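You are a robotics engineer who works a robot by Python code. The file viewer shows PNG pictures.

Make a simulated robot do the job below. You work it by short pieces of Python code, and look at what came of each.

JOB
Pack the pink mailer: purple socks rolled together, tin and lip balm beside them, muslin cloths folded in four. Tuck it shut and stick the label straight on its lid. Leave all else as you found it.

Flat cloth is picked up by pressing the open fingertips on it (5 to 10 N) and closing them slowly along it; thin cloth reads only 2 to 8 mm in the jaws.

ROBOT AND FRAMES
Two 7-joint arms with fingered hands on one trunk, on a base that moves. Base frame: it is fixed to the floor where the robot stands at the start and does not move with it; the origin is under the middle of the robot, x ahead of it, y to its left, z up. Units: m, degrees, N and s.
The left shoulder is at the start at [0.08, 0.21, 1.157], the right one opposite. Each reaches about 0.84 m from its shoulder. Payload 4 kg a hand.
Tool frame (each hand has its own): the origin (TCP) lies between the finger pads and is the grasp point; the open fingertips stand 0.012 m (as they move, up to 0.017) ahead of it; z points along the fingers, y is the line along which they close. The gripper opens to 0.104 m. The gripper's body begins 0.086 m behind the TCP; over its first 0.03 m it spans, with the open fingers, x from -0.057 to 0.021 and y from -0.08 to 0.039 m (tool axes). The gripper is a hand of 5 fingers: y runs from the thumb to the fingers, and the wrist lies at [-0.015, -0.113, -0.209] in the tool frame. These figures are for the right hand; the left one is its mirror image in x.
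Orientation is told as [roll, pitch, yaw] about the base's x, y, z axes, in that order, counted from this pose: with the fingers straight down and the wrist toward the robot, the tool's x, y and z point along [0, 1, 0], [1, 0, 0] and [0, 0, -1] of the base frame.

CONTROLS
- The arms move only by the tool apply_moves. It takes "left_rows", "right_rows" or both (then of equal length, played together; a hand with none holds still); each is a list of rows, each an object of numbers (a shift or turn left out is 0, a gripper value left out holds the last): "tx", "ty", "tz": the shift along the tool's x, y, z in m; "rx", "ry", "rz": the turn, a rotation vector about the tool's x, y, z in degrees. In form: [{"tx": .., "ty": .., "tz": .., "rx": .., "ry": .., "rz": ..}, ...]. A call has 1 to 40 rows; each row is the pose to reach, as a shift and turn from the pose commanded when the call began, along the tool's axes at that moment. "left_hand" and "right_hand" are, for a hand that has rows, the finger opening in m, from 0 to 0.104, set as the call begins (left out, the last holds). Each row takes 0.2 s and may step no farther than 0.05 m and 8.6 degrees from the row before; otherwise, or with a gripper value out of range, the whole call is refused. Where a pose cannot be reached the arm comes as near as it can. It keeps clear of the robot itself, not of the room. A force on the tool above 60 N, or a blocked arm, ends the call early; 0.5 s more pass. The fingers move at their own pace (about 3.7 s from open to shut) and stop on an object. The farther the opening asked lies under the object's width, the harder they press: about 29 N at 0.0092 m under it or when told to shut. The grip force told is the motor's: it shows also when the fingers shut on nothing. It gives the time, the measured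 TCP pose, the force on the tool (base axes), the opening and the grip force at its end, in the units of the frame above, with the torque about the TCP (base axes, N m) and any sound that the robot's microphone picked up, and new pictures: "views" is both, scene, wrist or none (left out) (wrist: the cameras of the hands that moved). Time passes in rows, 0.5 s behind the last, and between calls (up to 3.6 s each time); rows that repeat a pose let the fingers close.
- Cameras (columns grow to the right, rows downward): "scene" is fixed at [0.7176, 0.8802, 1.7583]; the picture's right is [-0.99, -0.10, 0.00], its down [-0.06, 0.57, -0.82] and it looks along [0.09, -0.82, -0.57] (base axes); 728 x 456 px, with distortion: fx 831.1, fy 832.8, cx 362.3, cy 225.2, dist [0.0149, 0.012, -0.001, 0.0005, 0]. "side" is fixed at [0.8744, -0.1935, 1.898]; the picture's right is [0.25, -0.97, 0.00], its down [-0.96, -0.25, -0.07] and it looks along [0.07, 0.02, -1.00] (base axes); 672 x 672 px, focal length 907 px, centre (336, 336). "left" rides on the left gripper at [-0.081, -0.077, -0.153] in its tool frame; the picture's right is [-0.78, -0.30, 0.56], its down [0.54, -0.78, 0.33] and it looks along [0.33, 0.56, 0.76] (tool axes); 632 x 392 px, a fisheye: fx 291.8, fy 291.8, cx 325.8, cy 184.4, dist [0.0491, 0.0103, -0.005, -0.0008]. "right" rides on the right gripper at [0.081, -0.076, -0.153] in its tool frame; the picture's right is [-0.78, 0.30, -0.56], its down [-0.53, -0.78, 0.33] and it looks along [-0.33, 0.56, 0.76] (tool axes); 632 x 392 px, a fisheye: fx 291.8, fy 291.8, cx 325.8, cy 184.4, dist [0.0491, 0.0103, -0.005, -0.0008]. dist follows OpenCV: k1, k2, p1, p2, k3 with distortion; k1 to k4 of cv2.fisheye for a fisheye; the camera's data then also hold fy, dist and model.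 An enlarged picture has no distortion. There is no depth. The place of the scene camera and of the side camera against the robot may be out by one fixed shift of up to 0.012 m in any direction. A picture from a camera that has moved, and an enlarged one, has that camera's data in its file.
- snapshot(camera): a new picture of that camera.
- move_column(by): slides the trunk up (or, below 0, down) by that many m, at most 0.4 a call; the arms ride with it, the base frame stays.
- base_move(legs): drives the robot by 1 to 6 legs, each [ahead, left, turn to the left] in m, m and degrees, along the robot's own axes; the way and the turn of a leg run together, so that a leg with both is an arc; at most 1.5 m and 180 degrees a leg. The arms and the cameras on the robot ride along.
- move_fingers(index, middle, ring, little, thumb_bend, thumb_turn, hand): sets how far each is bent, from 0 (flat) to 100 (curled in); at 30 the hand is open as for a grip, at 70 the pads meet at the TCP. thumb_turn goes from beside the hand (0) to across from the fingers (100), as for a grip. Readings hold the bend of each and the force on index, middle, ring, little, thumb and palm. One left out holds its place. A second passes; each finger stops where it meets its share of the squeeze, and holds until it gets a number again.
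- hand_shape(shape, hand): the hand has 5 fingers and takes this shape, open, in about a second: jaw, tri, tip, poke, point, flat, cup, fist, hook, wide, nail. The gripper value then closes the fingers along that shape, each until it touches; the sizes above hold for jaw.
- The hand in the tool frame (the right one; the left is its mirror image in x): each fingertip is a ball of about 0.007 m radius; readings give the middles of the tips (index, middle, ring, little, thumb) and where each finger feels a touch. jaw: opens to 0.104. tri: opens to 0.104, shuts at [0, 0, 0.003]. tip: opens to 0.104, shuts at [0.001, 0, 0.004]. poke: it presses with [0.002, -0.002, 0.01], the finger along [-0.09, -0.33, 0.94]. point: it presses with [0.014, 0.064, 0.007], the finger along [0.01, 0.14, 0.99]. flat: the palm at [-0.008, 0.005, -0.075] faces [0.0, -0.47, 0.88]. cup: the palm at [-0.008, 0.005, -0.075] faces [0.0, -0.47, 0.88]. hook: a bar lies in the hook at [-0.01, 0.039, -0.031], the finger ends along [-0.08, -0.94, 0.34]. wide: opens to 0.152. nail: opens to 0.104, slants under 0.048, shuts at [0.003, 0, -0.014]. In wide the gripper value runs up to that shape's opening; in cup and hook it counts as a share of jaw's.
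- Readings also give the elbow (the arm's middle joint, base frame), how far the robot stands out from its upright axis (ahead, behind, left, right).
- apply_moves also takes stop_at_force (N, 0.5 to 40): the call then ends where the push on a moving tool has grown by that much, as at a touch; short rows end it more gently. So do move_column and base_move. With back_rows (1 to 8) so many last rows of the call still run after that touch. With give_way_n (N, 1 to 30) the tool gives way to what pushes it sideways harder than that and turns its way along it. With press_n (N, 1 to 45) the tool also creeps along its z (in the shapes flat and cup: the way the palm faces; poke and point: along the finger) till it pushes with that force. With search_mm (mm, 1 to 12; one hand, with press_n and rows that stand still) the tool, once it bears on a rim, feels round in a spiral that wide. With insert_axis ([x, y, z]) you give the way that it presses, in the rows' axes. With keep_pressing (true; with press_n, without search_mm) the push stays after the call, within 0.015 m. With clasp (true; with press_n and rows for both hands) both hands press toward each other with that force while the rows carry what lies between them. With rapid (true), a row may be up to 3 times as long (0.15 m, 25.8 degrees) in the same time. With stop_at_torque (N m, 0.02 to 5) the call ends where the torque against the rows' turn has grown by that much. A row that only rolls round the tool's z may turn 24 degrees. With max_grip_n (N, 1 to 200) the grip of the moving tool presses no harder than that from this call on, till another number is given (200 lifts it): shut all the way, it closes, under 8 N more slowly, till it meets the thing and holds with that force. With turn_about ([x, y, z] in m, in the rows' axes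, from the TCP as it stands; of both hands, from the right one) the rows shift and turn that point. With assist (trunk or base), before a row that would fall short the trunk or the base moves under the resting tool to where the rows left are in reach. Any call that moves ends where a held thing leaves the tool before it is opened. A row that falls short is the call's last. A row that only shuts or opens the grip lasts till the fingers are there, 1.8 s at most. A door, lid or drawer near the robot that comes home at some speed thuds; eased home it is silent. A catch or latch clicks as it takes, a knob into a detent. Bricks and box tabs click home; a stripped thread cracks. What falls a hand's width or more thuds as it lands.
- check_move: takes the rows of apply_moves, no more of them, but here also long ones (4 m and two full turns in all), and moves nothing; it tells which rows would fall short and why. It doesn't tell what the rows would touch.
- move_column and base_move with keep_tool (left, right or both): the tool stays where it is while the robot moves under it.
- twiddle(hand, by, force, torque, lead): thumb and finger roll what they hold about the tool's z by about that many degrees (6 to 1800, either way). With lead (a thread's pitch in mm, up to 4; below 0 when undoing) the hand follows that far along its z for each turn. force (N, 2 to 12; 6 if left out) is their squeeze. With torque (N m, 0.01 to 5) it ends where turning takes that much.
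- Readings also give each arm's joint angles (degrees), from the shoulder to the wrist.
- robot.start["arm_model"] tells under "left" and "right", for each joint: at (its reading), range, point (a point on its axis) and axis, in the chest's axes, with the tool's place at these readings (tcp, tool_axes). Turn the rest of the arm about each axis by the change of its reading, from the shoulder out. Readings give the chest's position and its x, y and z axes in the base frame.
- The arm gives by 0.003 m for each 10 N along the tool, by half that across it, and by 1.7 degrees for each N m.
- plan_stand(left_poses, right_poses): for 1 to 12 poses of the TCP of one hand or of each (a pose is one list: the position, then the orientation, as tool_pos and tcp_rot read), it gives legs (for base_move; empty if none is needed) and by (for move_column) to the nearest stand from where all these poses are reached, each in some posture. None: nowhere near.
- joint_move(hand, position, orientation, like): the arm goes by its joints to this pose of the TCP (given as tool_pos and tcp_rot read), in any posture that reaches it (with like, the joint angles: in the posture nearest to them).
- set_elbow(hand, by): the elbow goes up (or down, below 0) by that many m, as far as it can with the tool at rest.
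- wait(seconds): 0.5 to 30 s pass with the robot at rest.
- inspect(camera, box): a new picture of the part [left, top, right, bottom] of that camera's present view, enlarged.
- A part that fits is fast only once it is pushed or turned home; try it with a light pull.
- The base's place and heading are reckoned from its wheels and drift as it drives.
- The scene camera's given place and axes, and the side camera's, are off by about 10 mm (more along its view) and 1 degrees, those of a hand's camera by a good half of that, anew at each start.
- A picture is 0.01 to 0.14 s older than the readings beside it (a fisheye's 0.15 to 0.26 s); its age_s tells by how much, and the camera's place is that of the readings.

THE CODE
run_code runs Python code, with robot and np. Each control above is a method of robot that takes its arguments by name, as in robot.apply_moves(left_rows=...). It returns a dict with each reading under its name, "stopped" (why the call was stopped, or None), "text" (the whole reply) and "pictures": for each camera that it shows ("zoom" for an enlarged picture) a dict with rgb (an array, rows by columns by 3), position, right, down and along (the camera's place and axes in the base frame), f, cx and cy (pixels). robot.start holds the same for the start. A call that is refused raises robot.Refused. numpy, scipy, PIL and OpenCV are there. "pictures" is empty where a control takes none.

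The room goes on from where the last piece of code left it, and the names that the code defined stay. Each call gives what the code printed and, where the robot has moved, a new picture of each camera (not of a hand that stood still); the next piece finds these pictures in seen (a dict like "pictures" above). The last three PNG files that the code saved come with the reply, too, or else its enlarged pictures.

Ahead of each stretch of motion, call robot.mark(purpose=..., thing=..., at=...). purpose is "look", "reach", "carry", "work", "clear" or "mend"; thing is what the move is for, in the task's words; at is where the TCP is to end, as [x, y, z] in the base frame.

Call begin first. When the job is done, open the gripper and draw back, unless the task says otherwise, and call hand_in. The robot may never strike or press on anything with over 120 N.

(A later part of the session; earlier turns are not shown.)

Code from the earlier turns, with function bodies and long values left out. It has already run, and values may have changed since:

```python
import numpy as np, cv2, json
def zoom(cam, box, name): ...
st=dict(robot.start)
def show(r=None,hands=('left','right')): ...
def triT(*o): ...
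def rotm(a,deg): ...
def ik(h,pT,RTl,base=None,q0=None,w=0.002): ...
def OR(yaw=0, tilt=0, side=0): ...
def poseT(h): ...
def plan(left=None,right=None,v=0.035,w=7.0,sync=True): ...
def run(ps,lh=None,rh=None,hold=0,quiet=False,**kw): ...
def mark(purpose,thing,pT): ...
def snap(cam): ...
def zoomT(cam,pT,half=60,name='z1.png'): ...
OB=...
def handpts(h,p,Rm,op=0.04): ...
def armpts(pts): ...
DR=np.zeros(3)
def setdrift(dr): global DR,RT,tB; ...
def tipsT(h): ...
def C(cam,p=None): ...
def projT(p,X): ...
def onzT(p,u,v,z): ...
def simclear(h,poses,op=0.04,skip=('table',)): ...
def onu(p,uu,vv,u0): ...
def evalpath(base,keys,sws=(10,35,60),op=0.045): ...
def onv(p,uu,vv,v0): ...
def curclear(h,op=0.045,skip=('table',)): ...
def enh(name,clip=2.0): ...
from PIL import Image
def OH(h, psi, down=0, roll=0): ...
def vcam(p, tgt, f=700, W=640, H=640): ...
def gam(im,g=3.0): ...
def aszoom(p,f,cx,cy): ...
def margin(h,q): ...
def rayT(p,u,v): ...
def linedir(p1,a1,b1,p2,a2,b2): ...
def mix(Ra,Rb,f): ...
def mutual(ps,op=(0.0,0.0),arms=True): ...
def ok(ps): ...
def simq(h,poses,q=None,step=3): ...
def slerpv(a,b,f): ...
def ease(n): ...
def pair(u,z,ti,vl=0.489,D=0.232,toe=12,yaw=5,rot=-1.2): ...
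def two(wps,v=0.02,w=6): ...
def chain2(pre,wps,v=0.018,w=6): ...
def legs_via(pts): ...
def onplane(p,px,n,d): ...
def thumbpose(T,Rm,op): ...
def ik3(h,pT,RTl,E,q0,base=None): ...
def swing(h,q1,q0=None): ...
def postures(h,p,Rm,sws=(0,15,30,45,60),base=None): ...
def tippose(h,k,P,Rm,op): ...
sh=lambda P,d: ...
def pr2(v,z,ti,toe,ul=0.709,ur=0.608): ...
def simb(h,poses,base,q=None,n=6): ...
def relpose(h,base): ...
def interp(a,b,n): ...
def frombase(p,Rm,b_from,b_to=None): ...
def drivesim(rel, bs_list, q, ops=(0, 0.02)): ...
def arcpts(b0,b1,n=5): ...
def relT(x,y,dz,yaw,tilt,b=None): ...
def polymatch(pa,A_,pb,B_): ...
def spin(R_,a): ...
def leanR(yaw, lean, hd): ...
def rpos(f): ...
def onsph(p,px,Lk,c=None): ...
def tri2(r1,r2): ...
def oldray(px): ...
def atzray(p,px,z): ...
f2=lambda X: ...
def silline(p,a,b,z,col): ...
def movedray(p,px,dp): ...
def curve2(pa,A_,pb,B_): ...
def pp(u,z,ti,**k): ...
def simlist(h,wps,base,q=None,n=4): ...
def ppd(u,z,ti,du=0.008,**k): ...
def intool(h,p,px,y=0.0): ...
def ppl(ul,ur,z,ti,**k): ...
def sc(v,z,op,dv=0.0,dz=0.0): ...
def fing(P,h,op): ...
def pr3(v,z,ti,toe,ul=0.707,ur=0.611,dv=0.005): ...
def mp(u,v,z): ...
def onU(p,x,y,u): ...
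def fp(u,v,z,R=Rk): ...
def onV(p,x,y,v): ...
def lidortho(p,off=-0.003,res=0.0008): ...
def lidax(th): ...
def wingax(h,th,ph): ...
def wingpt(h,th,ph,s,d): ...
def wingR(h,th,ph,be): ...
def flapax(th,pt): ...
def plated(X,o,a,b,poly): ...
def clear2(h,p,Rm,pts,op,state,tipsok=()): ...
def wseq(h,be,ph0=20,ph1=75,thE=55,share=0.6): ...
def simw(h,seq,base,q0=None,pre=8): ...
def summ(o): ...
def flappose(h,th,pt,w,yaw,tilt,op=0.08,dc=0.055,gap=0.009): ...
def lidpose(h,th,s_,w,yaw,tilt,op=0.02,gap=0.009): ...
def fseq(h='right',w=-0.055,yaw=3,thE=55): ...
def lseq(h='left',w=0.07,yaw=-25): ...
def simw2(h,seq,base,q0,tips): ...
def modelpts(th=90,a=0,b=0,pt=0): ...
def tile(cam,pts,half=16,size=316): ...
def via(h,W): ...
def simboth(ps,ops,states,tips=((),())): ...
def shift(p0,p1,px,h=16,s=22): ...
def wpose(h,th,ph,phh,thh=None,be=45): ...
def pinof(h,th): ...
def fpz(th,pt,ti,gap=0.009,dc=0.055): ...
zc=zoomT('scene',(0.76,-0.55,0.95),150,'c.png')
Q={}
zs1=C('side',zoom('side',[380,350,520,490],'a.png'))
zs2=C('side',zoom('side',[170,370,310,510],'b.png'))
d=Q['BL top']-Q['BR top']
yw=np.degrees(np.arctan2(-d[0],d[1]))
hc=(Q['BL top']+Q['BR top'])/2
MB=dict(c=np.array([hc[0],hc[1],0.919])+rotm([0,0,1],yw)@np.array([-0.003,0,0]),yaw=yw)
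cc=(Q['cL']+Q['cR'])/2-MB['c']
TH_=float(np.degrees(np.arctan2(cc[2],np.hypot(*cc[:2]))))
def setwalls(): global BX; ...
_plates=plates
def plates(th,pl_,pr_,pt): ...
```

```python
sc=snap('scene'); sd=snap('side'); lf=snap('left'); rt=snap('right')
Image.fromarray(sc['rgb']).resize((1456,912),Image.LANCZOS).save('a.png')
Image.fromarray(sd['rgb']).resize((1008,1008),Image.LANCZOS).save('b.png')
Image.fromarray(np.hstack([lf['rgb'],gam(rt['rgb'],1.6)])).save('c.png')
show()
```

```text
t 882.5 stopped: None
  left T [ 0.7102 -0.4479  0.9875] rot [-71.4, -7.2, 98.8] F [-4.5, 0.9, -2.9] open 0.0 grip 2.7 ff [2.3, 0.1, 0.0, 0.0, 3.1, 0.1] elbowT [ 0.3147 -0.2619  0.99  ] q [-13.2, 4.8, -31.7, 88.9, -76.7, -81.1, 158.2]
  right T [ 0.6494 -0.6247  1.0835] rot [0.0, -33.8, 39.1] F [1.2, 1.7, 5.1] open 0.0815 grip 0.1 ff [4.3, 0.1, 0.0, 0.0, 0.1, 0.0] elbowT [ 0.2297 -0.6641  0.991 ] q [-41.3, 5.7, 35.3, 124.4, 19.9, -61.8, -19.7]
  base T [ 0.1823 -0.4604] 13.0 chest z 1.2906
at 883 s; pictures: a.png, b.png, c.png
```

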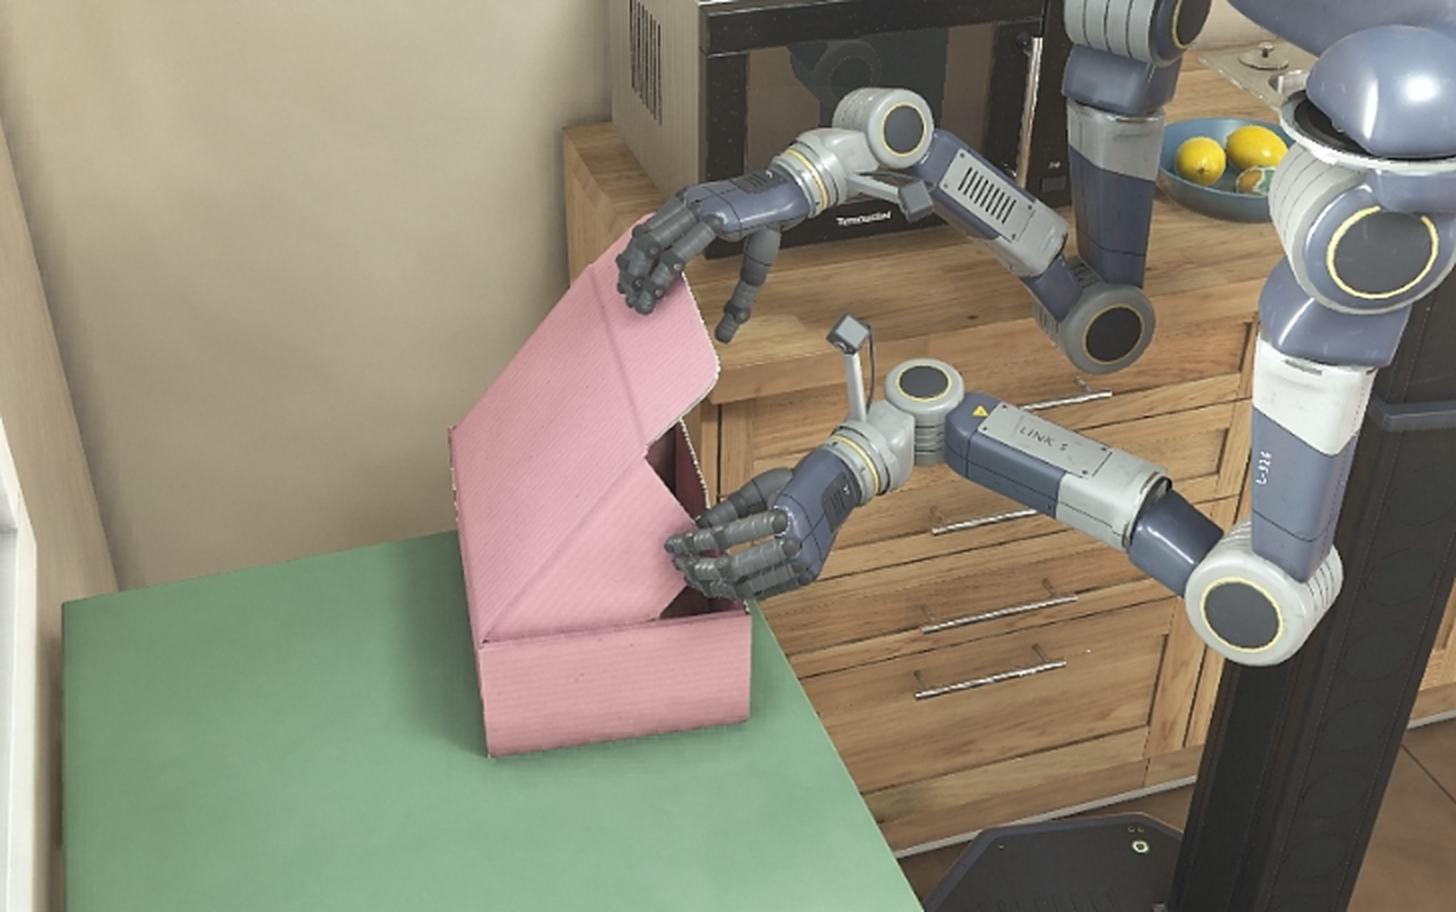

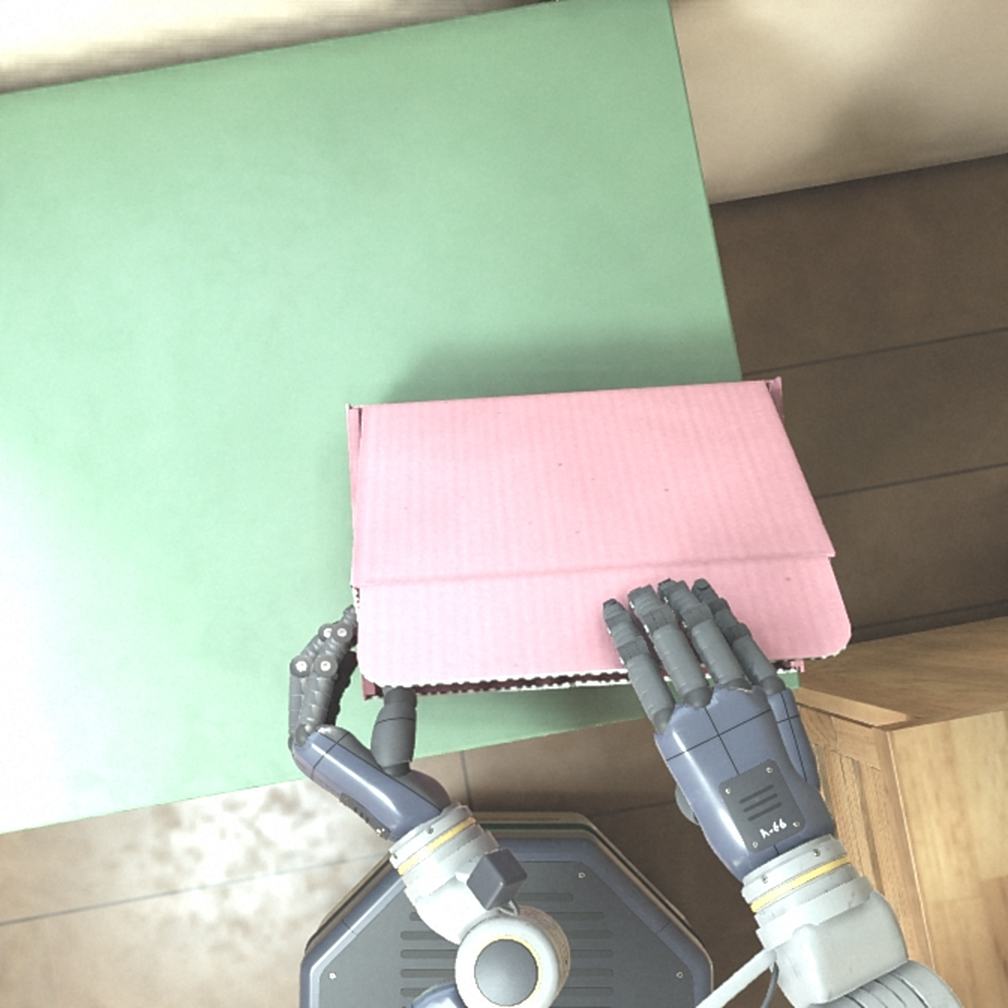

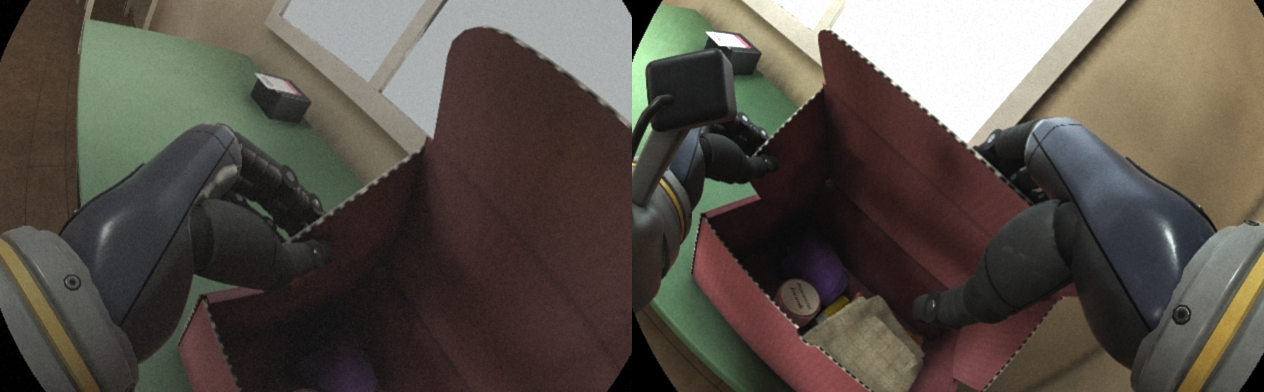

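```python
qL=np.array(st['left_joint angles']); pL,RL=poseT('left')
q_,e,er,pts=ik('left',pL,RL,q0=qL); XL,rL=handpts('left',pL,RL,0.0); X2,r2=armpts(pts); XL=np.vstack([XL,X2]); rL=np.r_[rL,r2]
print(np.c_[XL,rL].round(3))
print(st['right_fingertips'] if 'right_fingertips' in st else [k for k in st if k.startswith('right')])
o,ef,eo,ew=flapax(TH_,3); T=tipsT('right'); print(np.c_[(T-o)@ef,(T-o)@eo,(T-o)@ew].round(4))
```

```text
[[ 0.717 -0.443  0.993  0.008]
 [ 0.713 -0.44   0.977  0.008]
 [ 0.704 -0.436  0.962  0.008]
 [ 0.687 -0.43   0.952  0.008]
 [ 0.711 -0.455  0.986  0.009]
 [ 0.682 -0.416  1.011  0.011]
 [ 0.658 -0.406  0.965  0.011]
 [ 0.635 -0.41   1.028  0.015]
 [ 0.621 -0.401  0.979  0.015]
 [ 0.672 -0.462  0.996  0.013]
 [ 0.619 -0.478  1.008  0.024]
 [ 0.598 -0.442  1.02   0.026]
 [ 0.59  -0.436  0.991  0.026]
 [ 0.552 -0.471  1.013  0.042]
 [ 0.569 -0.504  1.103  0.028]
 [ 0.541 -0.518  1.076  0.015]
 [ 0.302 -0.266  1.29   0.055]
 [ 0.304 -0.266  1.253  0.055]
 [ 0.306 -0.265  1.215  0.055]
 [ 0.308 -0.265  1.178  0.055]
 [ 0.309 -0.264  1.14   0.055]
 [ 0.311 -0.263  1.103  0.055]
 [ 0.313 -0.263  1.065  0.055]
 [ 0.315 -0.262  1.028  0.055]
 [ 0.317 -0.262  0.99   0.055]
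 [ 0.317 -0.262  0.99   0.048]
 [ 0.337 -0.293  0.995  0.048]
 [ 0.358 -0.324  0.999  0.048]
 [ 0.379 -0.355  1.003  0.048]
 [ 0.4   -0.386  1.008  0.048]
 [ 0.421 -0.417  1.012  0.048]
 [ 0.441 -0.448  1.017  0.048]
 [ 0.462 -0.479  1.021  0.048]
 [ 0.483 -0.509  1.025  0.048]
 [ 0.483 -0.509  1.025  0.05 ]
 [ 0.491 -0.506  1.024  0.05 ]
 [ 0.499 -0.502  1.022  0.05 ]
 [ 0.506 -0.499  1.021  0.05 ]
 [ 0.514 -0.495  1.019  0.05 ]
 [ 0.522 -0.492  1.018  0.05 ]
 [ 0.53  -0.488  1.016  0.05 ]
 [ 0.538 -0.485  1.015  0.05 ]
 [ 0.546 -0.481  1.013  0.05 ]
 [ 0.317 -0.262  0.99   0.06 ]
 [ 0.483 -0.509  1.025  0.058]]
[[0.006, 0.0478, 0.0047], [-0.0116, 0.0473, 0.0041], [-0.0279, 0.0472, -0.0003], [-0.0426, 0.0493, -0.0144], [-0.0002, -0.0479, 0.0029]]
[[ 0.0374  0.0005 -0.0087]
 [ 0.0335  0.005  -0.0252]
 [ 0.0335  0.0103 -0.0413]
 [ 0.043   0.019  -0.0572]
 [ 0.0481 -0.0876 -0.0451]]
at 883 s; pictures: none, as the robot has not moved
```

```python
def overlay(p,state,name=None,g=1.0,keys=('lid','wingl','wingr','flap'),sc=1):
    im=np.ascontiguousarray(gam(p['rgb'],g)).copy()
    if sc!=1: im=cv2.resize(im,None,fx=sc,fy=sc,interpolation=cv2.INTER_CUBIC)
    P=plates(*state)
    def line(a,b,col):
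        X=np.array([a+(b-a)*f for f in np.linspace(0,1,25)]); q=(projT(p,X)+0.5)*sc-0.5
        for x,y in q: 
            if np.isfinite(x) and abs(x)<5000 and abs(y)<5000: cv2.circle(im,(int(round(x)),int(round(y))),1,col,-1)
    for k in keys:
        o,a,b,poly=P[k]; V=[o+a*x+b*y for x,y in poly]
        for i in range(len(V)): line(V[i],V[(i+1)%len(V)],(0,0,255) if k!='flap' else (0,200,0))
    ks=['FL','FR','BR','BL']
    for i in range(4): line(BX[ks[i]],BX[ks[(i+1)%4]],(255,255,0))
    for h in('left','right'):
        for t in tipsT(h):
            x,y=(projT(p,t)[0]+0.5)*sc-0.5
            if abs(x)<5000 and abs(y)<5000: cv2.circle(im,(int(round(x)),int(round(y))),3,(255,0,0),-1)
    if name: Image.fromarray(im).save(name)
    return im
z1=zoomT('scene',[0.72,-0.55,1.02],130,'tmp.png'); overlay(z1,(TH_,85,85,3),'a.png')
z2=zoomT('side',[0.72,-0.6,1.02],200,'tmp.png'); overlay(z2,(TH_,85,85,3),'b.png')
overlay(snap('right'),(TH_,85,85,3),'c.png',g=0.9,sc=2); print(z1['rgb'].shape)
```

```text
(453, 728, 3)
at 883 s; pictures: tmp.png, b.png, c.png
```

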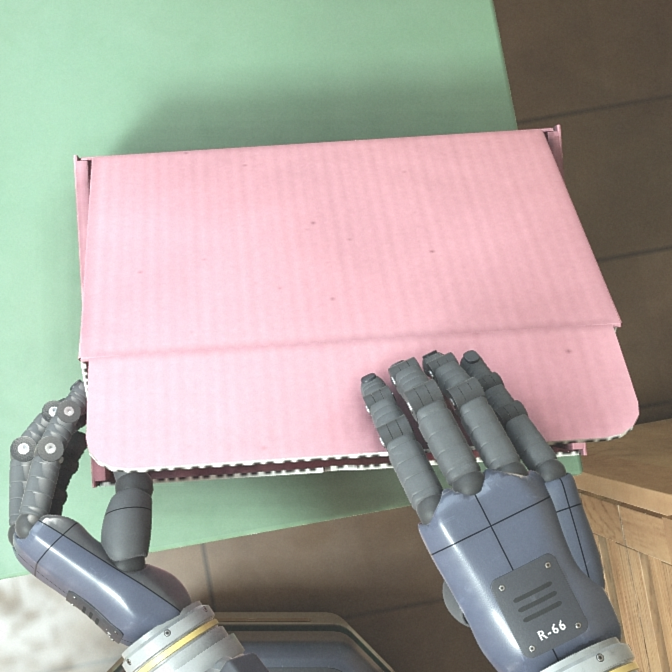

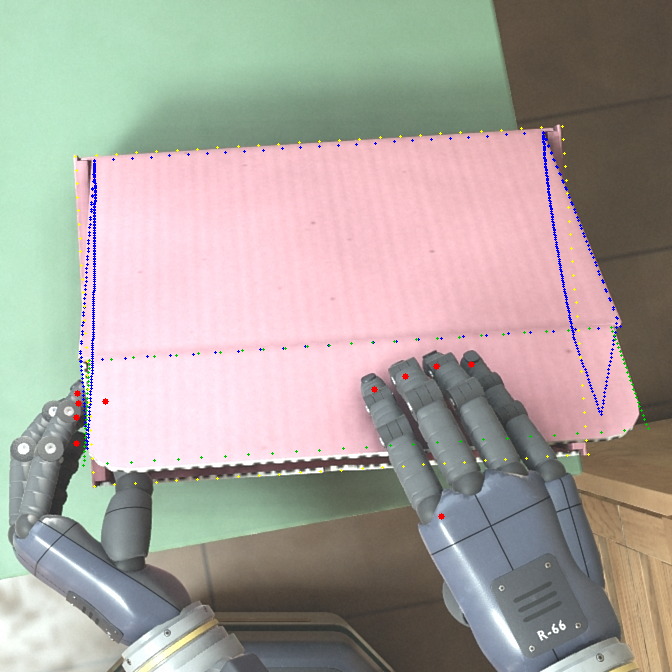

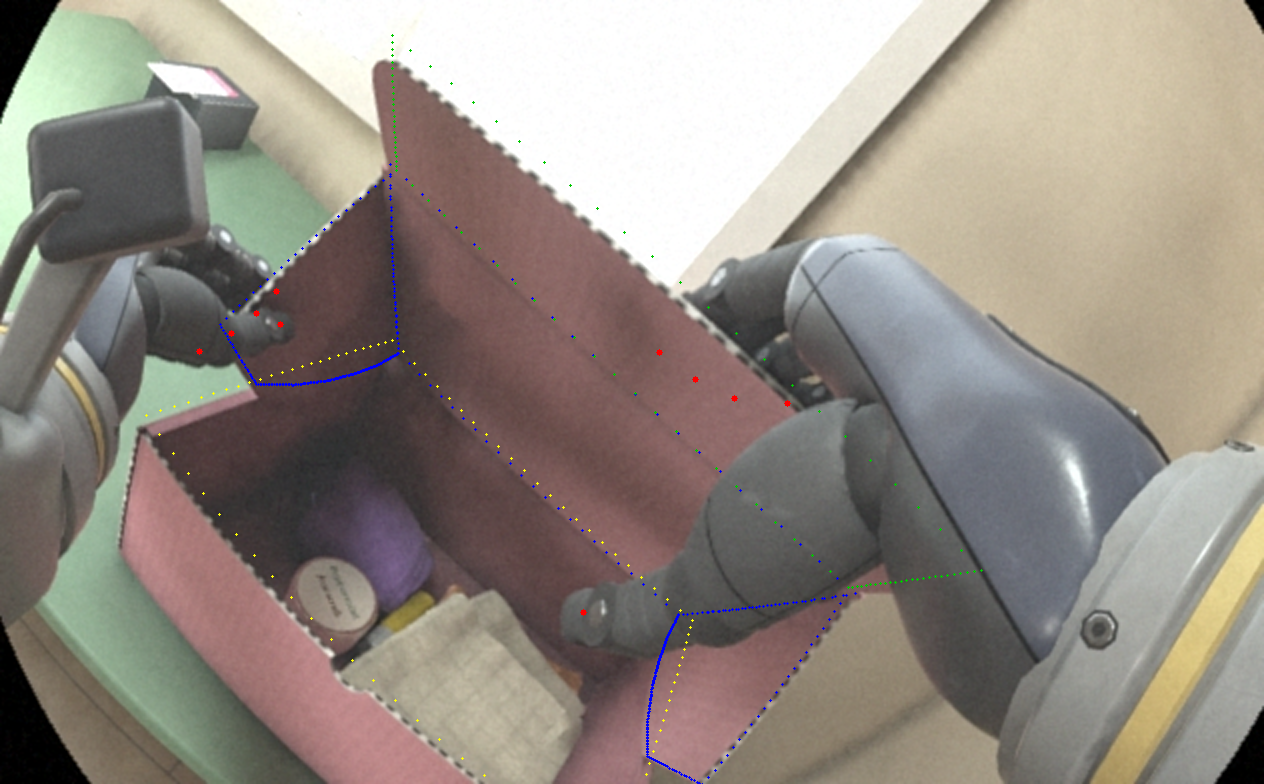

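```python
overlay(z1,(TH_,85,85,13),'a.png',sc=2); overlay(z2,(TH_,85,85,13),'b.png'); overlay(snap('right'),(TH_,85,85,13),'c.png',g=0.9,sc=2)
```

```text
at 883 s; pictures: a.png, b.png, c.png
```

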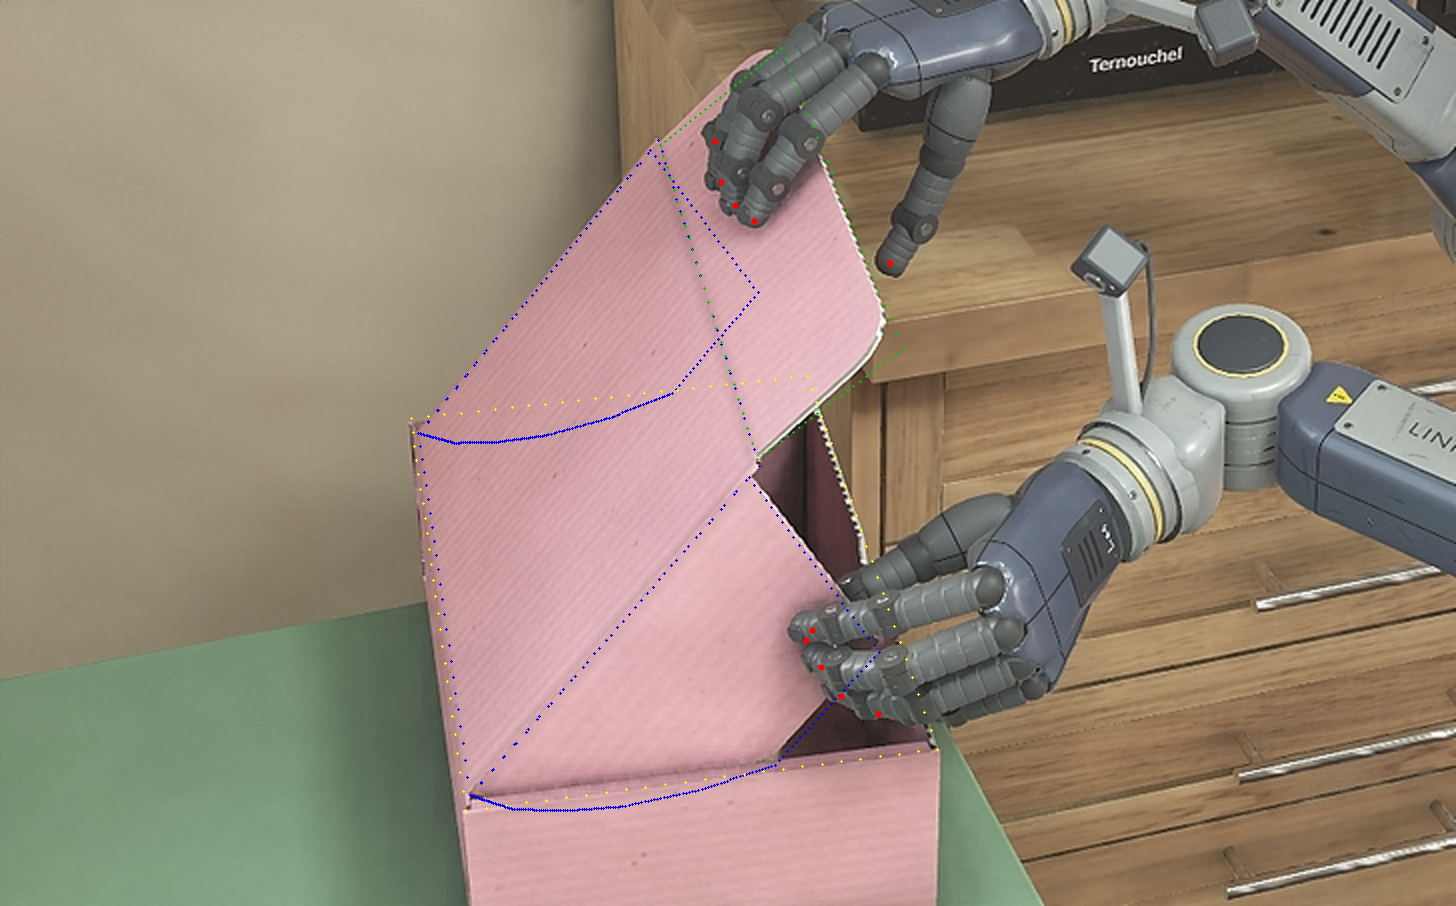

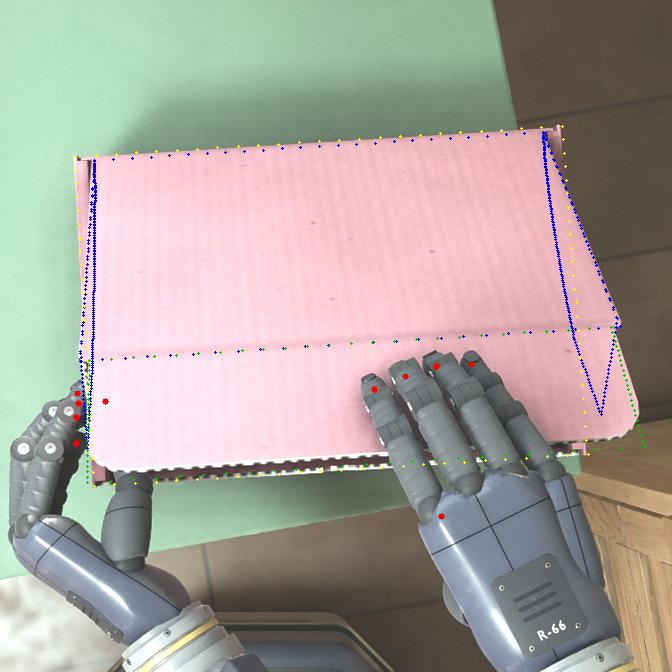

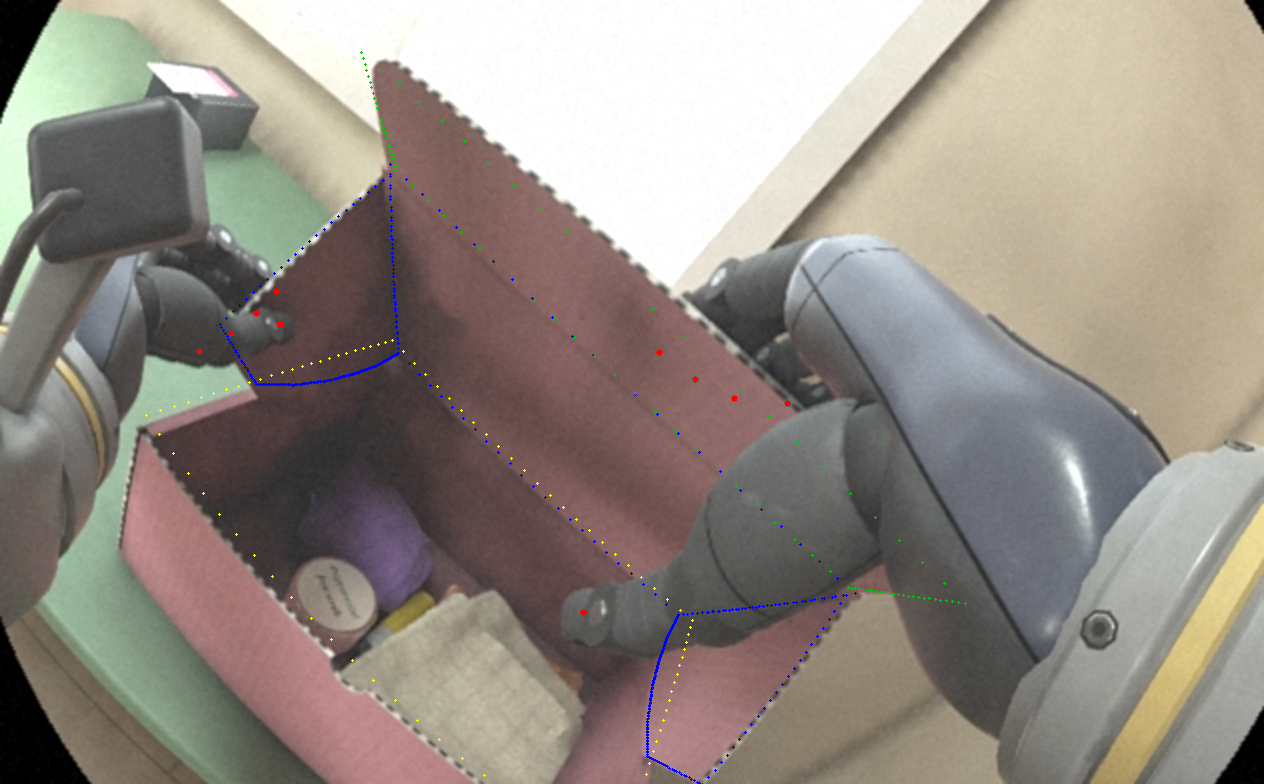

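```python
def flapcontact(th,pt,w,Rm,op,dc=0.062,gap=0.006,h='right'):
    o,ef,eo,ew=flapax(th,pt); X,rr=handpts(h,np.zeros(3),Rm,op); k=int(np.argmin(X[:4]@eo))
    return o+ef*dc+eo*gap+ew*w-X[k],k
def evalR(p,Rm,op,state,q0):
    q,e,er,pts=ik('right',p,Rm,q0=q0); X,rr=handpts('right',p,Rm,op); X2,r2=armpts(pts); XA=np.vstack([X,X2]); rA=np.r_[rr,r2]
    D=np.linalg.norm(XL[:,None]-XA[None],axis=2)-rL[:,None]-rA[None]
    P=plates(*state); dp=min((plated(X[4:],*P[k])-rr[4:]).min() for k in('flap','lid','wallF','wingl'))
    return q,e,D.min(),dp,margin('right',q)
qR=np.array(st['right_joint angles'])
import itertools
for pt in (5,50,90,120):
    res=[]
    for w,yaw,tilt,side in itertools.product((0.05,0.08,0.105),(15,30,45,60),(0,15,30,45),(-15,0,15)):
        Rm=OR(yaw,tilt,side); p,k=flapcontact(TH_,pt,w,Rm,0.08)
        X,rr=handpts('right',p,Rm,0.08); D=np.linalg.norm(XL[:,None]-X[None],axis=2)-rL[:,None]-rr[None]
        if D.min()<0.012: continue
        P=plates(TH_,85,85,pt); dp=min((plated(X[4:],*P[k_])-rr[4:]).min() for k_ in('flap','lid'))
        if dp<0.004: continue
        q,e,dm,dp,mg=evalR(p,Rm,0.08,(TH_,85,85,pt),qR)
        if e<0.002 and dm>0.012: res.append((w,yaw,tilt,side,k,round(dm,3),round(dp,3),int(mg),int(q[5])))
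    res.sort(key=lambda r:(-r[0],-min(r[5],0.03)-min(r[6],0.012)))
    print(pt,len(res)); 
    for w in (0.105,0.08,0.05): print('  ',[tuple(float(x) for x in r) for r in res if r[0]==w][:7])
```

```text
5 98
   [(0.105, 45.0, 0.0, 15.0, 0.0, 0.049, 0.027, 2.0, -112.0), (0.105, 45.0, 15.0, -15.0, 0.0, 0.038, 0.021, 19.0, -95.0), (0.105, 45.0, 30.0, -15.0, 0.0, 0.033, 0.018, 29.0, -73.0), (0.105, 45.0, 30.0, 0.0, 0.0, 0.043, 0.018, 29.0, -85.0), (0.105, 45.0, 30.0, 15.0, 0.0, 0.05, 0.017, 20.0, -94.0), (0.105, 45.0, 45.0, 0.0, 0.0, 0.042, 0.012, 39.0, -66.0), (0.105, 60.0, 15.0, -15.0, 0.0, 0.03, 0.014, 15.0, -99.0)]
   [(0.08, 30.0, 0.0, 15.0, 0.0, 0.043, 0.029, 2.0, -112.0), (0.08, 30.0, 15.0, -15.0, 0.0, 0.035, 0.021, 21.0, -93.0), (0.08, 30.0, 15.0, 0.0, 0.0, 0.035, 0.023, 15.0, -99.0), (0.08, 30.0, 15.0, 15.0, 0.0, 0.03, 0.024, 11.0, -103.0), (0.08, 30.0, 30.0, 0.0, 0.0, 0.037, 0.018, 27.0, -76.0), (0.08, 30.0, 30.0, 15.0, 0.0, 0.044, 0.018, 30.0, -84.0), (0.08, 30.0, 45.0, 0.0, 0.0, 0.035, 0.013, 29.0, -48.0)]
   [(0.05, 15.0, 0.0, 15.0, 0.0, 0.044, 0.028, 2.0, -112.0), (0.05, 15.0, 15.0, -15.0, 0.0, 0.036, 0.021, 20.0, -94.0), (0.05, 15.0, 15.0, 0.0, 0.0, 0.041, 0.023, 17.0, -97.0), (0.05, 15.0, 15.0, 15.0, 0.0, 0.041, 0.023, 15.0, -99.0), (0.05, 15.0, 30.0, 0.0, 0.0, 0.037, 0.019, 21.0, -71.0), (0.05, 15.0, 30.0, 15.0, 0.0, 0.046, 0.018, 25.0, -74.0), (0.05, 15.0, 45.0, 0.0, 0.0, 0.035, 0.015, 23.0, -39.0)]
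50 84
   [(0.105, 45.0, 30.0, 0.0, 0.0, 0.031, 0.029, 35.0, -77.0), (0.105, 60.0, 15.0, 15.0, 2.0, 0.032, 0.031, 2.0, -112.0), (0.105, 60.0, 30.0, 15.0, 2.0, 0.03, 0.026, 12.0, -102.0), (0.105, 45.0, 15.0, 0.0, 0.0, 0.029, 0.028, 18.0, -96.0), (0.105, 60.0, 15.0, 0.0, 0.0, 0.04, 0.011, 10.0, -104.0), (0.105, 60.0, 15.0, -15.0, 0.0, 0.037, 0.01, 20.0, -94.0), (0.105, 60.0, 30.0, -15.0, 0.0, 0.025, 0.015, 36.0, -78.0)]
   [(0.08, 30.0, 30.0, 0.0, 0.0, 0.03, 0.031, 25.0, -66.0), (0.08, 45.0, 0.0, -15.0, 0.0, 0.03, 0.027, 7.0, -107.0), (0.08, 45.0, 15.0, -15.0, 0.0, 0.035, 0.028, 24.0, -90.0), (0.08, 45.0, 15.0, 0.0, 0.0, 0.051, 0.028, 15.0, -99.0), (0.08, 45.0, 15.0, 15.0, 2.0, 0.032, 0.035, 9.0, -105.0), (0.08, 45.0, 30.0, 0.0, 0.0, 0.044, 0.029, 33.0, -81.0), (0.08, 45.0, 45.0, 0.0, 0.0, 0.038, 0.025, 38.0, -62.0)]
   [(0.05, 15.0, 15.0, 0.0, 0.0, 0.034, 0.036, 23.0, -89.0), (0.05, 15.0, 30.0, 0.0, 0.0, 0.035, 0.032, 20.0, -60.0), (0.05, 30.0, 0.0, -15.0, 0.0, 0.036, 0.035, 7.0, -107.0), (0.05, 30.0, 15.0, -15.0, 0.0, 0.039, 0.034, 23.0, -87.0), (0.05, 30.0, 15.0, 0.0, 0.0, 0.056, 0.036, 20.0, -94.0), (0.05, 30.0, 15.0, 15.0, 2.0, 0.032, 0.035, 15.0, -99.0), (0.05, 30.0, 30.0, 0.0, 0.0, 0.049, 0.031, 24.0, -69.0)]
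90 33
   []
   [(0.08, 45.0, 0.0, 0.0, 2.0, 0.015, 0.024, 9.0, -105.0), (0.08, 60.0, 45.0, 0.0, 2.0, 0.015, 0.019, 35.0, -79.0), (0.08, 60.0, 0.0, 0.0, 2.0, 0.014, 0.022, 4.0, -110.0), (0.08, 60.0, 15.0, 0.0, 2.0, 0.014, 0.024, 14.0, -100.0), (0.08, 60.0, 30.0, 0.0, 2.0, 0.014, 0.023, 26.0, -88.0)]
   [(0.05, 30.0, 0.0, 15.0, 2.0, 0.034, 0.017, 6.0, -108.0), (0.05, 30.0, 15.0, 15.0, 2.0, 0.034, 0.021, 24.0, -90.0), (0.05, 30.0, 30.0, 15.0, 2.0, 0.031, 0.023, 34.0, -68.0), (0.05, 60.0, 0.0, 0.0, 2.0, 0.032, 0.022, 2.0, -112.0), (0.05, 60.0, 15.0, 0.0, 2.0, 0.032, 0.024, 11.0, -103.0), (0.05, 60.0, 30.0, 0.0, 2.0, 0.031, 0.023, 21.0, -93.0), (0.05, 60.0, 45.0, 0.0, 2.0, 0.031, 0.019, 29.0, -85.0)]
120 14
   []
   []
   [(0.05, 60.0, 15.0, -15.0, 3.0, 0.023, 0.016, 33.0, -81.0), (0.05, 45.0, 15.0, 0.0, 3.0, 0.024, 0.01, 30.0, -84.0), (0.05, 30.0, 15.0, 15.0, 3.0, 0.026, 0.006, 31.0, -83.0), (0.05, 60.0, 0.0, -15.0, 3.0, 0.02, 0.013, 19.0, -95.0), (0.05, 60.0, 15.0, 0.0, 3.0, 0.024, 0.008, 17.0, -97.0), (0.05, 60.0, 30.0, 0.0, 3.0, 0.022, 0.01, 27.0, -87.0), (0.05, 60.0, 0.0, 0.0, 3.0, 0.026, 0.005, 7.0, -107.0)]
at 883 s; pictures: none, as the robot has not moved
```

```python
def idxpose(th,pt,w,Rm,op=0.08,dc=0.064,gap=0.006):
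    o,ef,eo,ew=flapax(th,pt); return tippose('right',0,o+ef*dc+eo*gap+ew*w,Rm,op)
A1=idxpose(TH_,0,0.0,OR(17,33),dc=0.047,gap=0.014); A2=idxpose(TH_,0,0.05,OR(30,30),dc=0.06,gap=0.018); A3=idxpose(TH_,0,0.082,OR(38,28),dc=0.064,gap=0.011)
ps=plan(right=[A1,A2,A3],v=0.02,w=6); ps['left']=[poseT('left')]*len(ps['right'])
m=mutual(ps,(0.0,0.08)); print(len(ps['right']),min(m),ok(ps))
simboth({'right':ps['right']},(0.0,0.08),(TH_,85,85,0),tips=((),('flap',)))
if ok(ps) and min(m)[0]>0.012:
    mark('reach','tuck flap of the pink mailer',A3[0])
    r=run(ps,lh=0.0,max_grip_n=22)
    z1=zoomT('scene',[0.72,-0.55,1.02],130,'tmp.png'); z2=zoomT('side',[0.72,-0.6,1.02],200,'tmp.png')
    overlay(z1,(TH_,85,85,0),'a.png',sc=2); overlay(z2,(TH_,85,85,0),'b.png'); overlay(snap('right'),(TH_,85,85,0),'c.png',g=0.9,sc=2)
```

```text
6 (0.055, 14, 9) True
right min clear ((0.001, 'flap', 5), 0) margin 23 q6 -87 -65 end q [-35.  28.  30. 113.  29. -87. -35.]
t 884.3 stopped: None
  right T [ 0.6628 -0.549   1.1128] rot [0.1, -27.2, 62.0] F [0.8, -0.7, 0.7] open 0.0825 grip 0.1 ff [0.3, 0.0, 0.0, 0.0, 0.0, 0.0] elbowT [ 0.3332 -0.6161  1.018 ] q [-36.7, 28.1, 31.3, 113.8, 27.4, -87.9, -34.7]
  left T [ 0.7107 -0.4478  0.9884] rot [-71.4, -7.2, 98.9] F [-3.0, 1.0, -1.6] open 0.0 grip 15.6 ff [11.7, 5.3, 0.3, 0.0, 17.2, 0.1] elbowT [ 0.3147 -0.2619  0.99  ] q [-13.3, 4.8, -31.7, 89.1, -76.7, -81.2, 158.0]
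  base T [ 0.1823 -0.4604] 12.9 chest z 1.2903
   off target right 0.0034 0.8
    ["left joints allow a turn about the tool's z of: [90.0, -30.0]", "right joints allow a turn about the tool's z of: [240.0, -190.0]"]
at 884 s; pictures: scene, right, side, a.png, b.png, c.png
```

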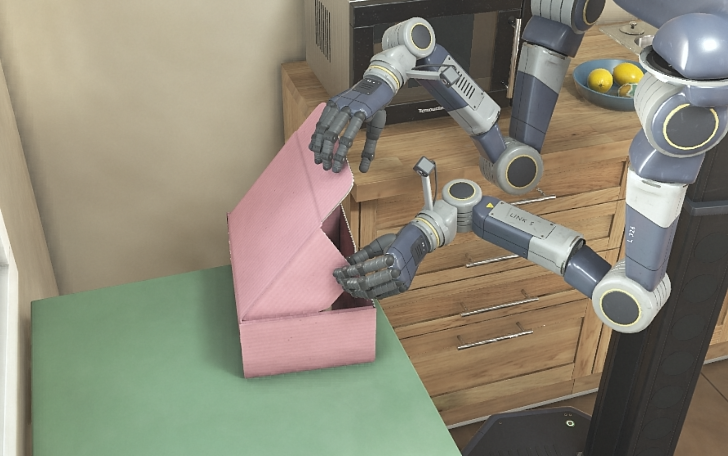

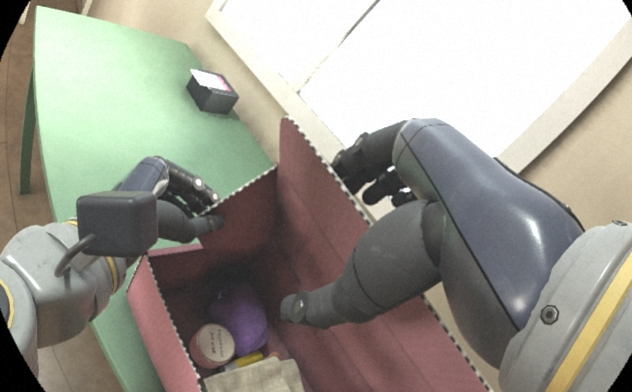

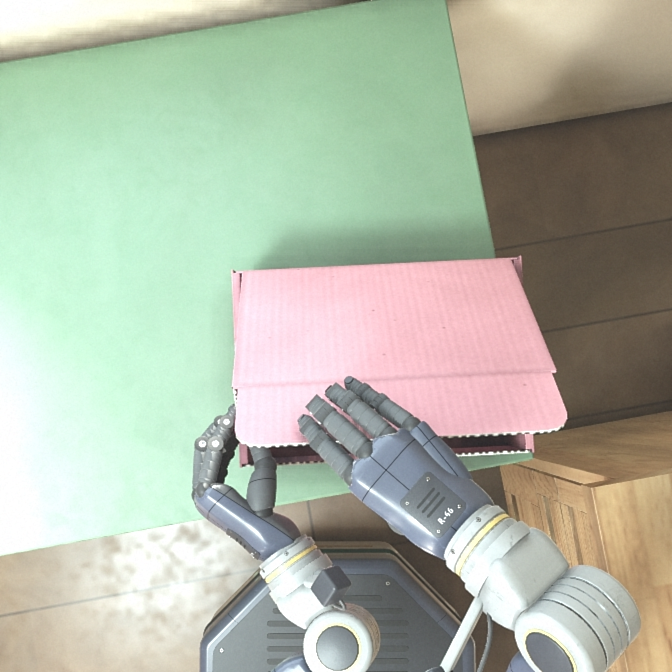

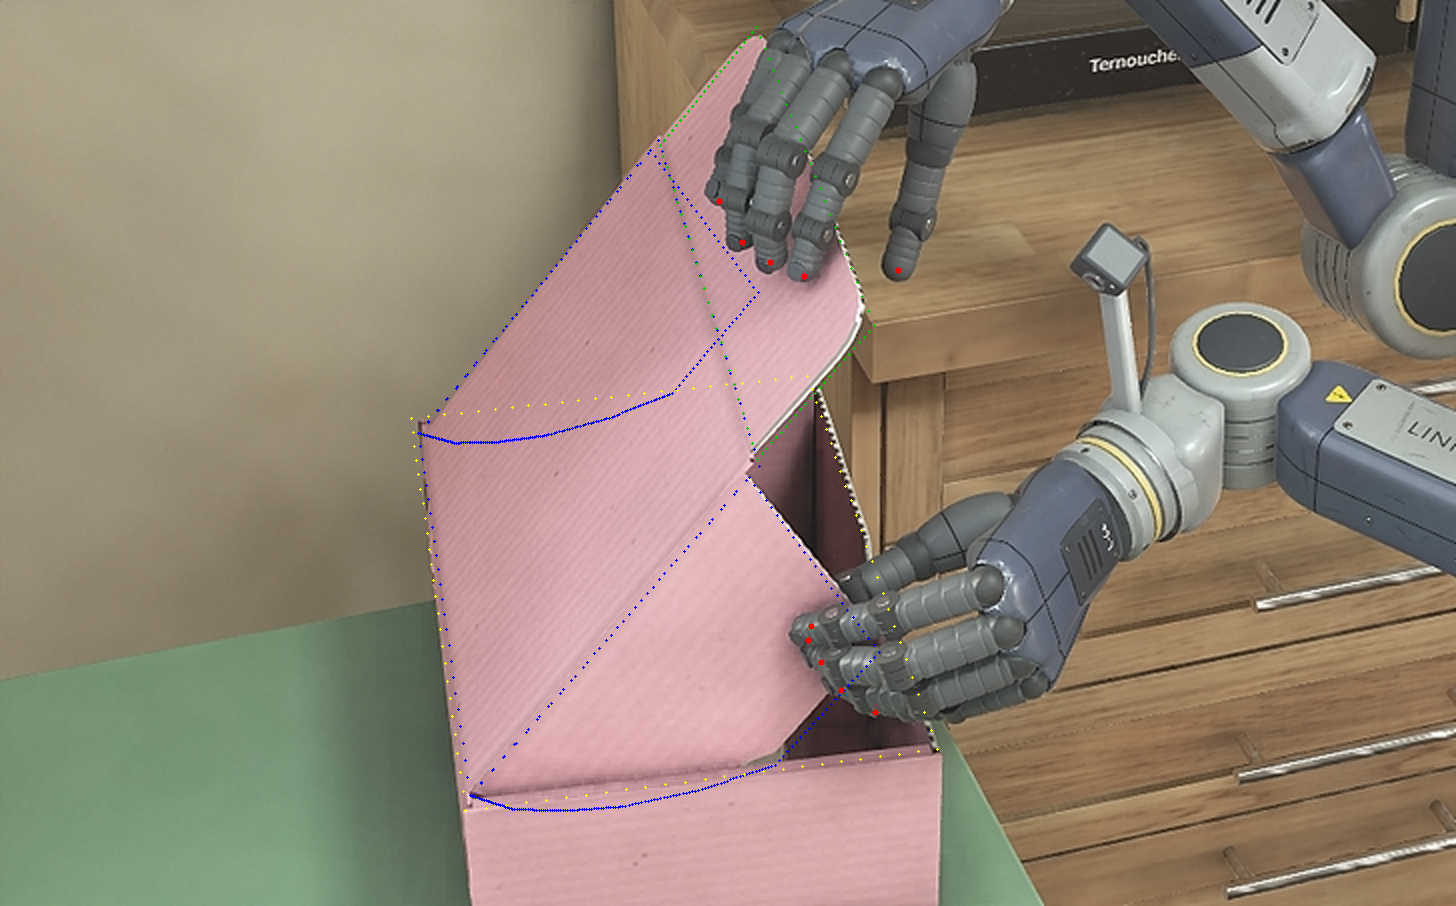

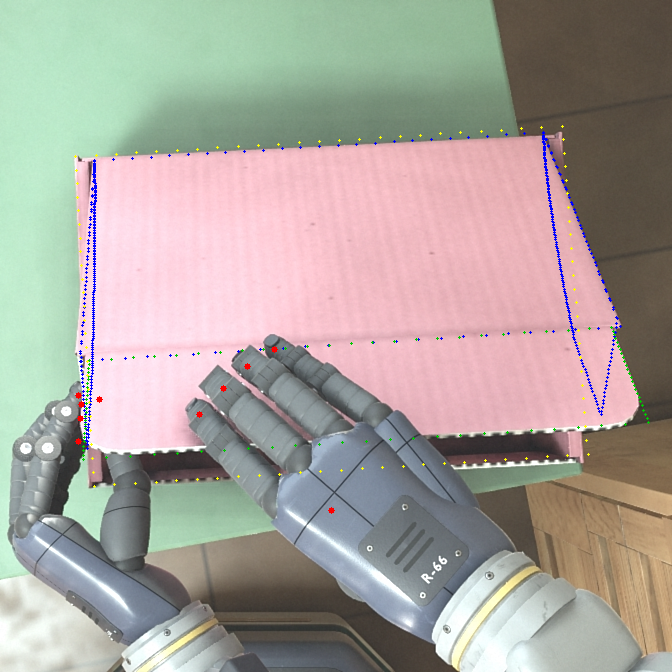

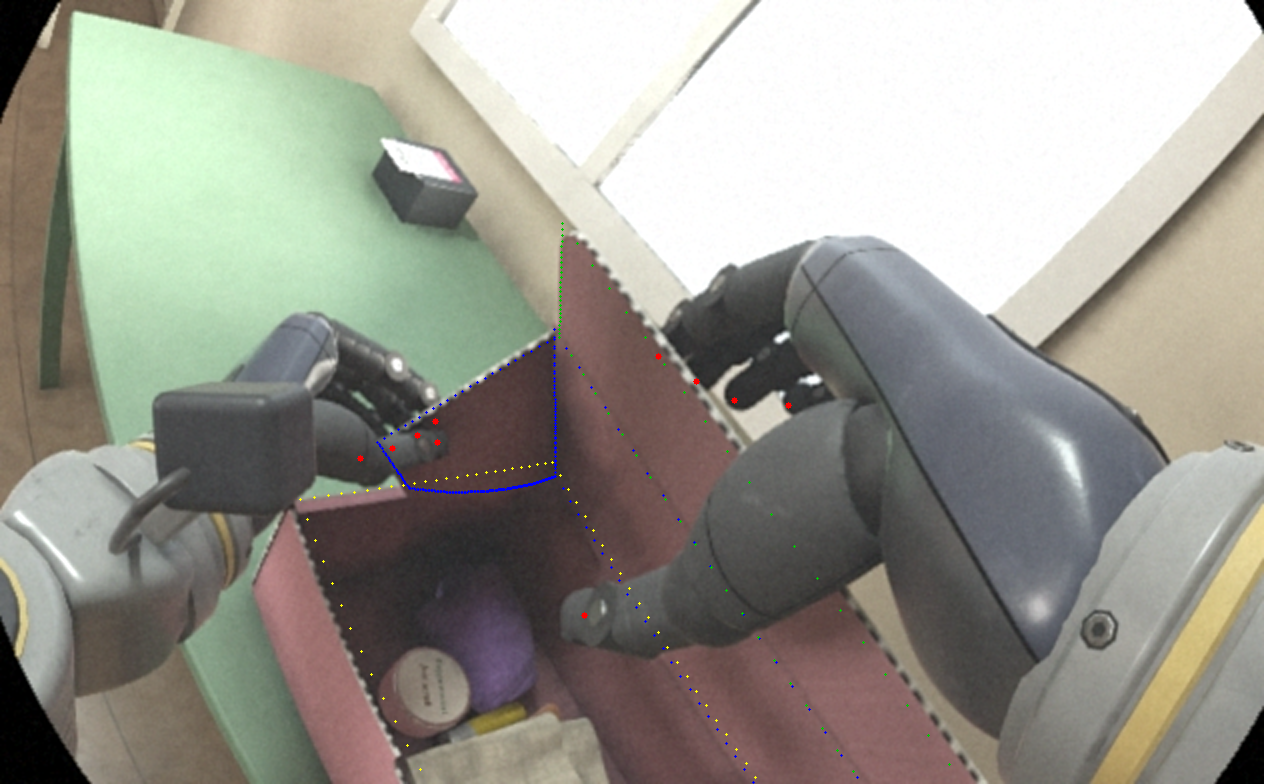

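```python
def foldpose(th,pt,Rm,w=0.082,op=0.0825,dc=0.063,gap=0.006):
    o,ef,eo,ew=flapax(th,pt); X,rr=handpts('right',np.zeros(3),Rm,op); g=X[:4]@eo; wt=np.exp(-(g-g.min())/0.004); wt/=wt.sum()
    return o+ef*(dc-wt@(X[:4]@ef))+eo*(gap-g.min())+ew*(w-X[0]@ew),Rm
def Rf(pt): return OR(38+4*pt/120,28-6*pt/120)
for pt in range(0,131,15):
    p,Rm=foldpose(TH_+0.7,pt,Rf(pt)); o,ef,eo,ew=flapax(TH_+0.7,pt); X,rr=handpts('right',p,Rm,0.0825)
    q,e,dm,dp,mg=evalR(p,Rm,0.0825,(TH_,85,85,pt),qR)
    print(pt,p.round(3),'dc',((X[:4]-o)@ef).round(3),'gap',((X[:4]-o)@eo).round(3),'mut %.3f plate %.3f mg %d'%(dm,dp,mg))
wp=[foldpose(TH_+0.7,pt,Rf(pt)) for pt in range(10,61,10)]
ps=plan(right=wp,v=0.009,w=6); m=mutual(ps,(0.0,0.0825)); print(len(ps['right']),min(m))
if ok(ps) and min(m)[0]>0.012:
    mark('work','tuck flap of the pink mailer',wp[-1][0])
    r=run(ps,stop_at_force=12); show(hands=['left'])
    z1=zoomT('scene',[0.72,-0.55,1.02],130,'tmp.png'); z2=zoomT('side',[0.72,-0.6,1.02],200,'tmp.png')
    overlay(z1,(TH_,85,85,60),'a.png',sc=2); overlay(z2,(TH_,85,85,60),'b.png'); overlay(snap('left'),(TH_,85,85,60),'c.png',g=0.7,sc=2)
```

```text
0 [ 0.661 -0.549  1.114] dc [0.064 0.056 0.052 0.058] gap [0.006 0.015 0.026 0.038] mut 0.054 plate 0.021 mg 28
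15 [ 0.647 -0.548  1.104] dc [0.065 0.055 0.048 0.05 ] gap [0.006 0.013 0.022 0.036] mut 0.047 plate 0.026 mg 28
30 [ 0.636 -0.547  1.092] dc [0.067 0.055 0.046 0.044] gap [0.006 0.01  0.018 0.032] mut 0.043 plate 0.030 mg 29
45 [ 0.627 -0.546  1.076] dc [0.07  0.058 0.047 0.042] gap [0.006 0.007 0.012 0.025] mut 0.042 plate 0.035 mg 29
60 [ 0.621 -0.546  1.059] dc [0.076 0.063 0.052 0.043] gap [0.008 0.006 0.008 0.019] mut 0.029 plate 0.039 mg 29
75 [ 0.618 -0.546  1.042] dc [0.081 0.069 0.057 0.045] gap [0.012 0.007 0.006 0.015] mut 0.019 plate 0.036 mg 30
90 [ 0.62  -0.546  1.026] dc [0.084 0.074 0.062 0.049] gap [0.018 0.01  0.006 0.011] mut 0.014 plate 0.030 mg 32
105 [ 0.628 -0.548  1.01 ] dc [0.085 0.078 0.068 0.053] gap [0.024 0.013 0.006 0.007] mut 0.018 plate 0.021 mg 35
120 [ 0.638 -0.549  0.997] dc [0.085 0.08  0.072 0.057] gap [0.031 0.019 0.009 0.006] mut 0.023 plate 0.012 mg 39
9 (0.028, 14, 7)
t 887.6 stopped: None
  right T [ 0.6214 -0.5445  1.0637] rot [0.0, -26.3, 64.0] F [2.4, 0.7, 7.8] open 0.0812 grip 0.0 ff [3.4, 3.6, 0.0, 0.1, 0.0, 0.0] elbowT [ 0.2651 -0.646   0.995 ] q [-39.8, 13.4, 32.1, 118.7, 33.5, -80.3, -35.7]
  base T [ 0.1823 -0.4604] 13.0 chest z 1.2903
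   off target right 0.0046 1.3
    ["right joints allow a turn about the tool's z of: [250.0, -200.0]"]
t 887.6 stopped: None
  left T [ 0.7096 -0.4482  0.9865] rot [-71.4, -7.2, 98.8] F [-5.4, -1.5, -3.0] open 0.0 grip 21.8 ff [13.6, 4.5, 0.9, 0.0, 21.2, 0.0] elbowT [ 0.3138 -0.2615  0.99  ] q [-13.3, 4.7, -31.7, 88.9, -76.8, -81.1, 158.4]
  base T [ 0.1823 -0.4604] 13.0 chest z 1.2903
at 888 s; pictures: scene, right, side, a.png, b.png, c.png
```

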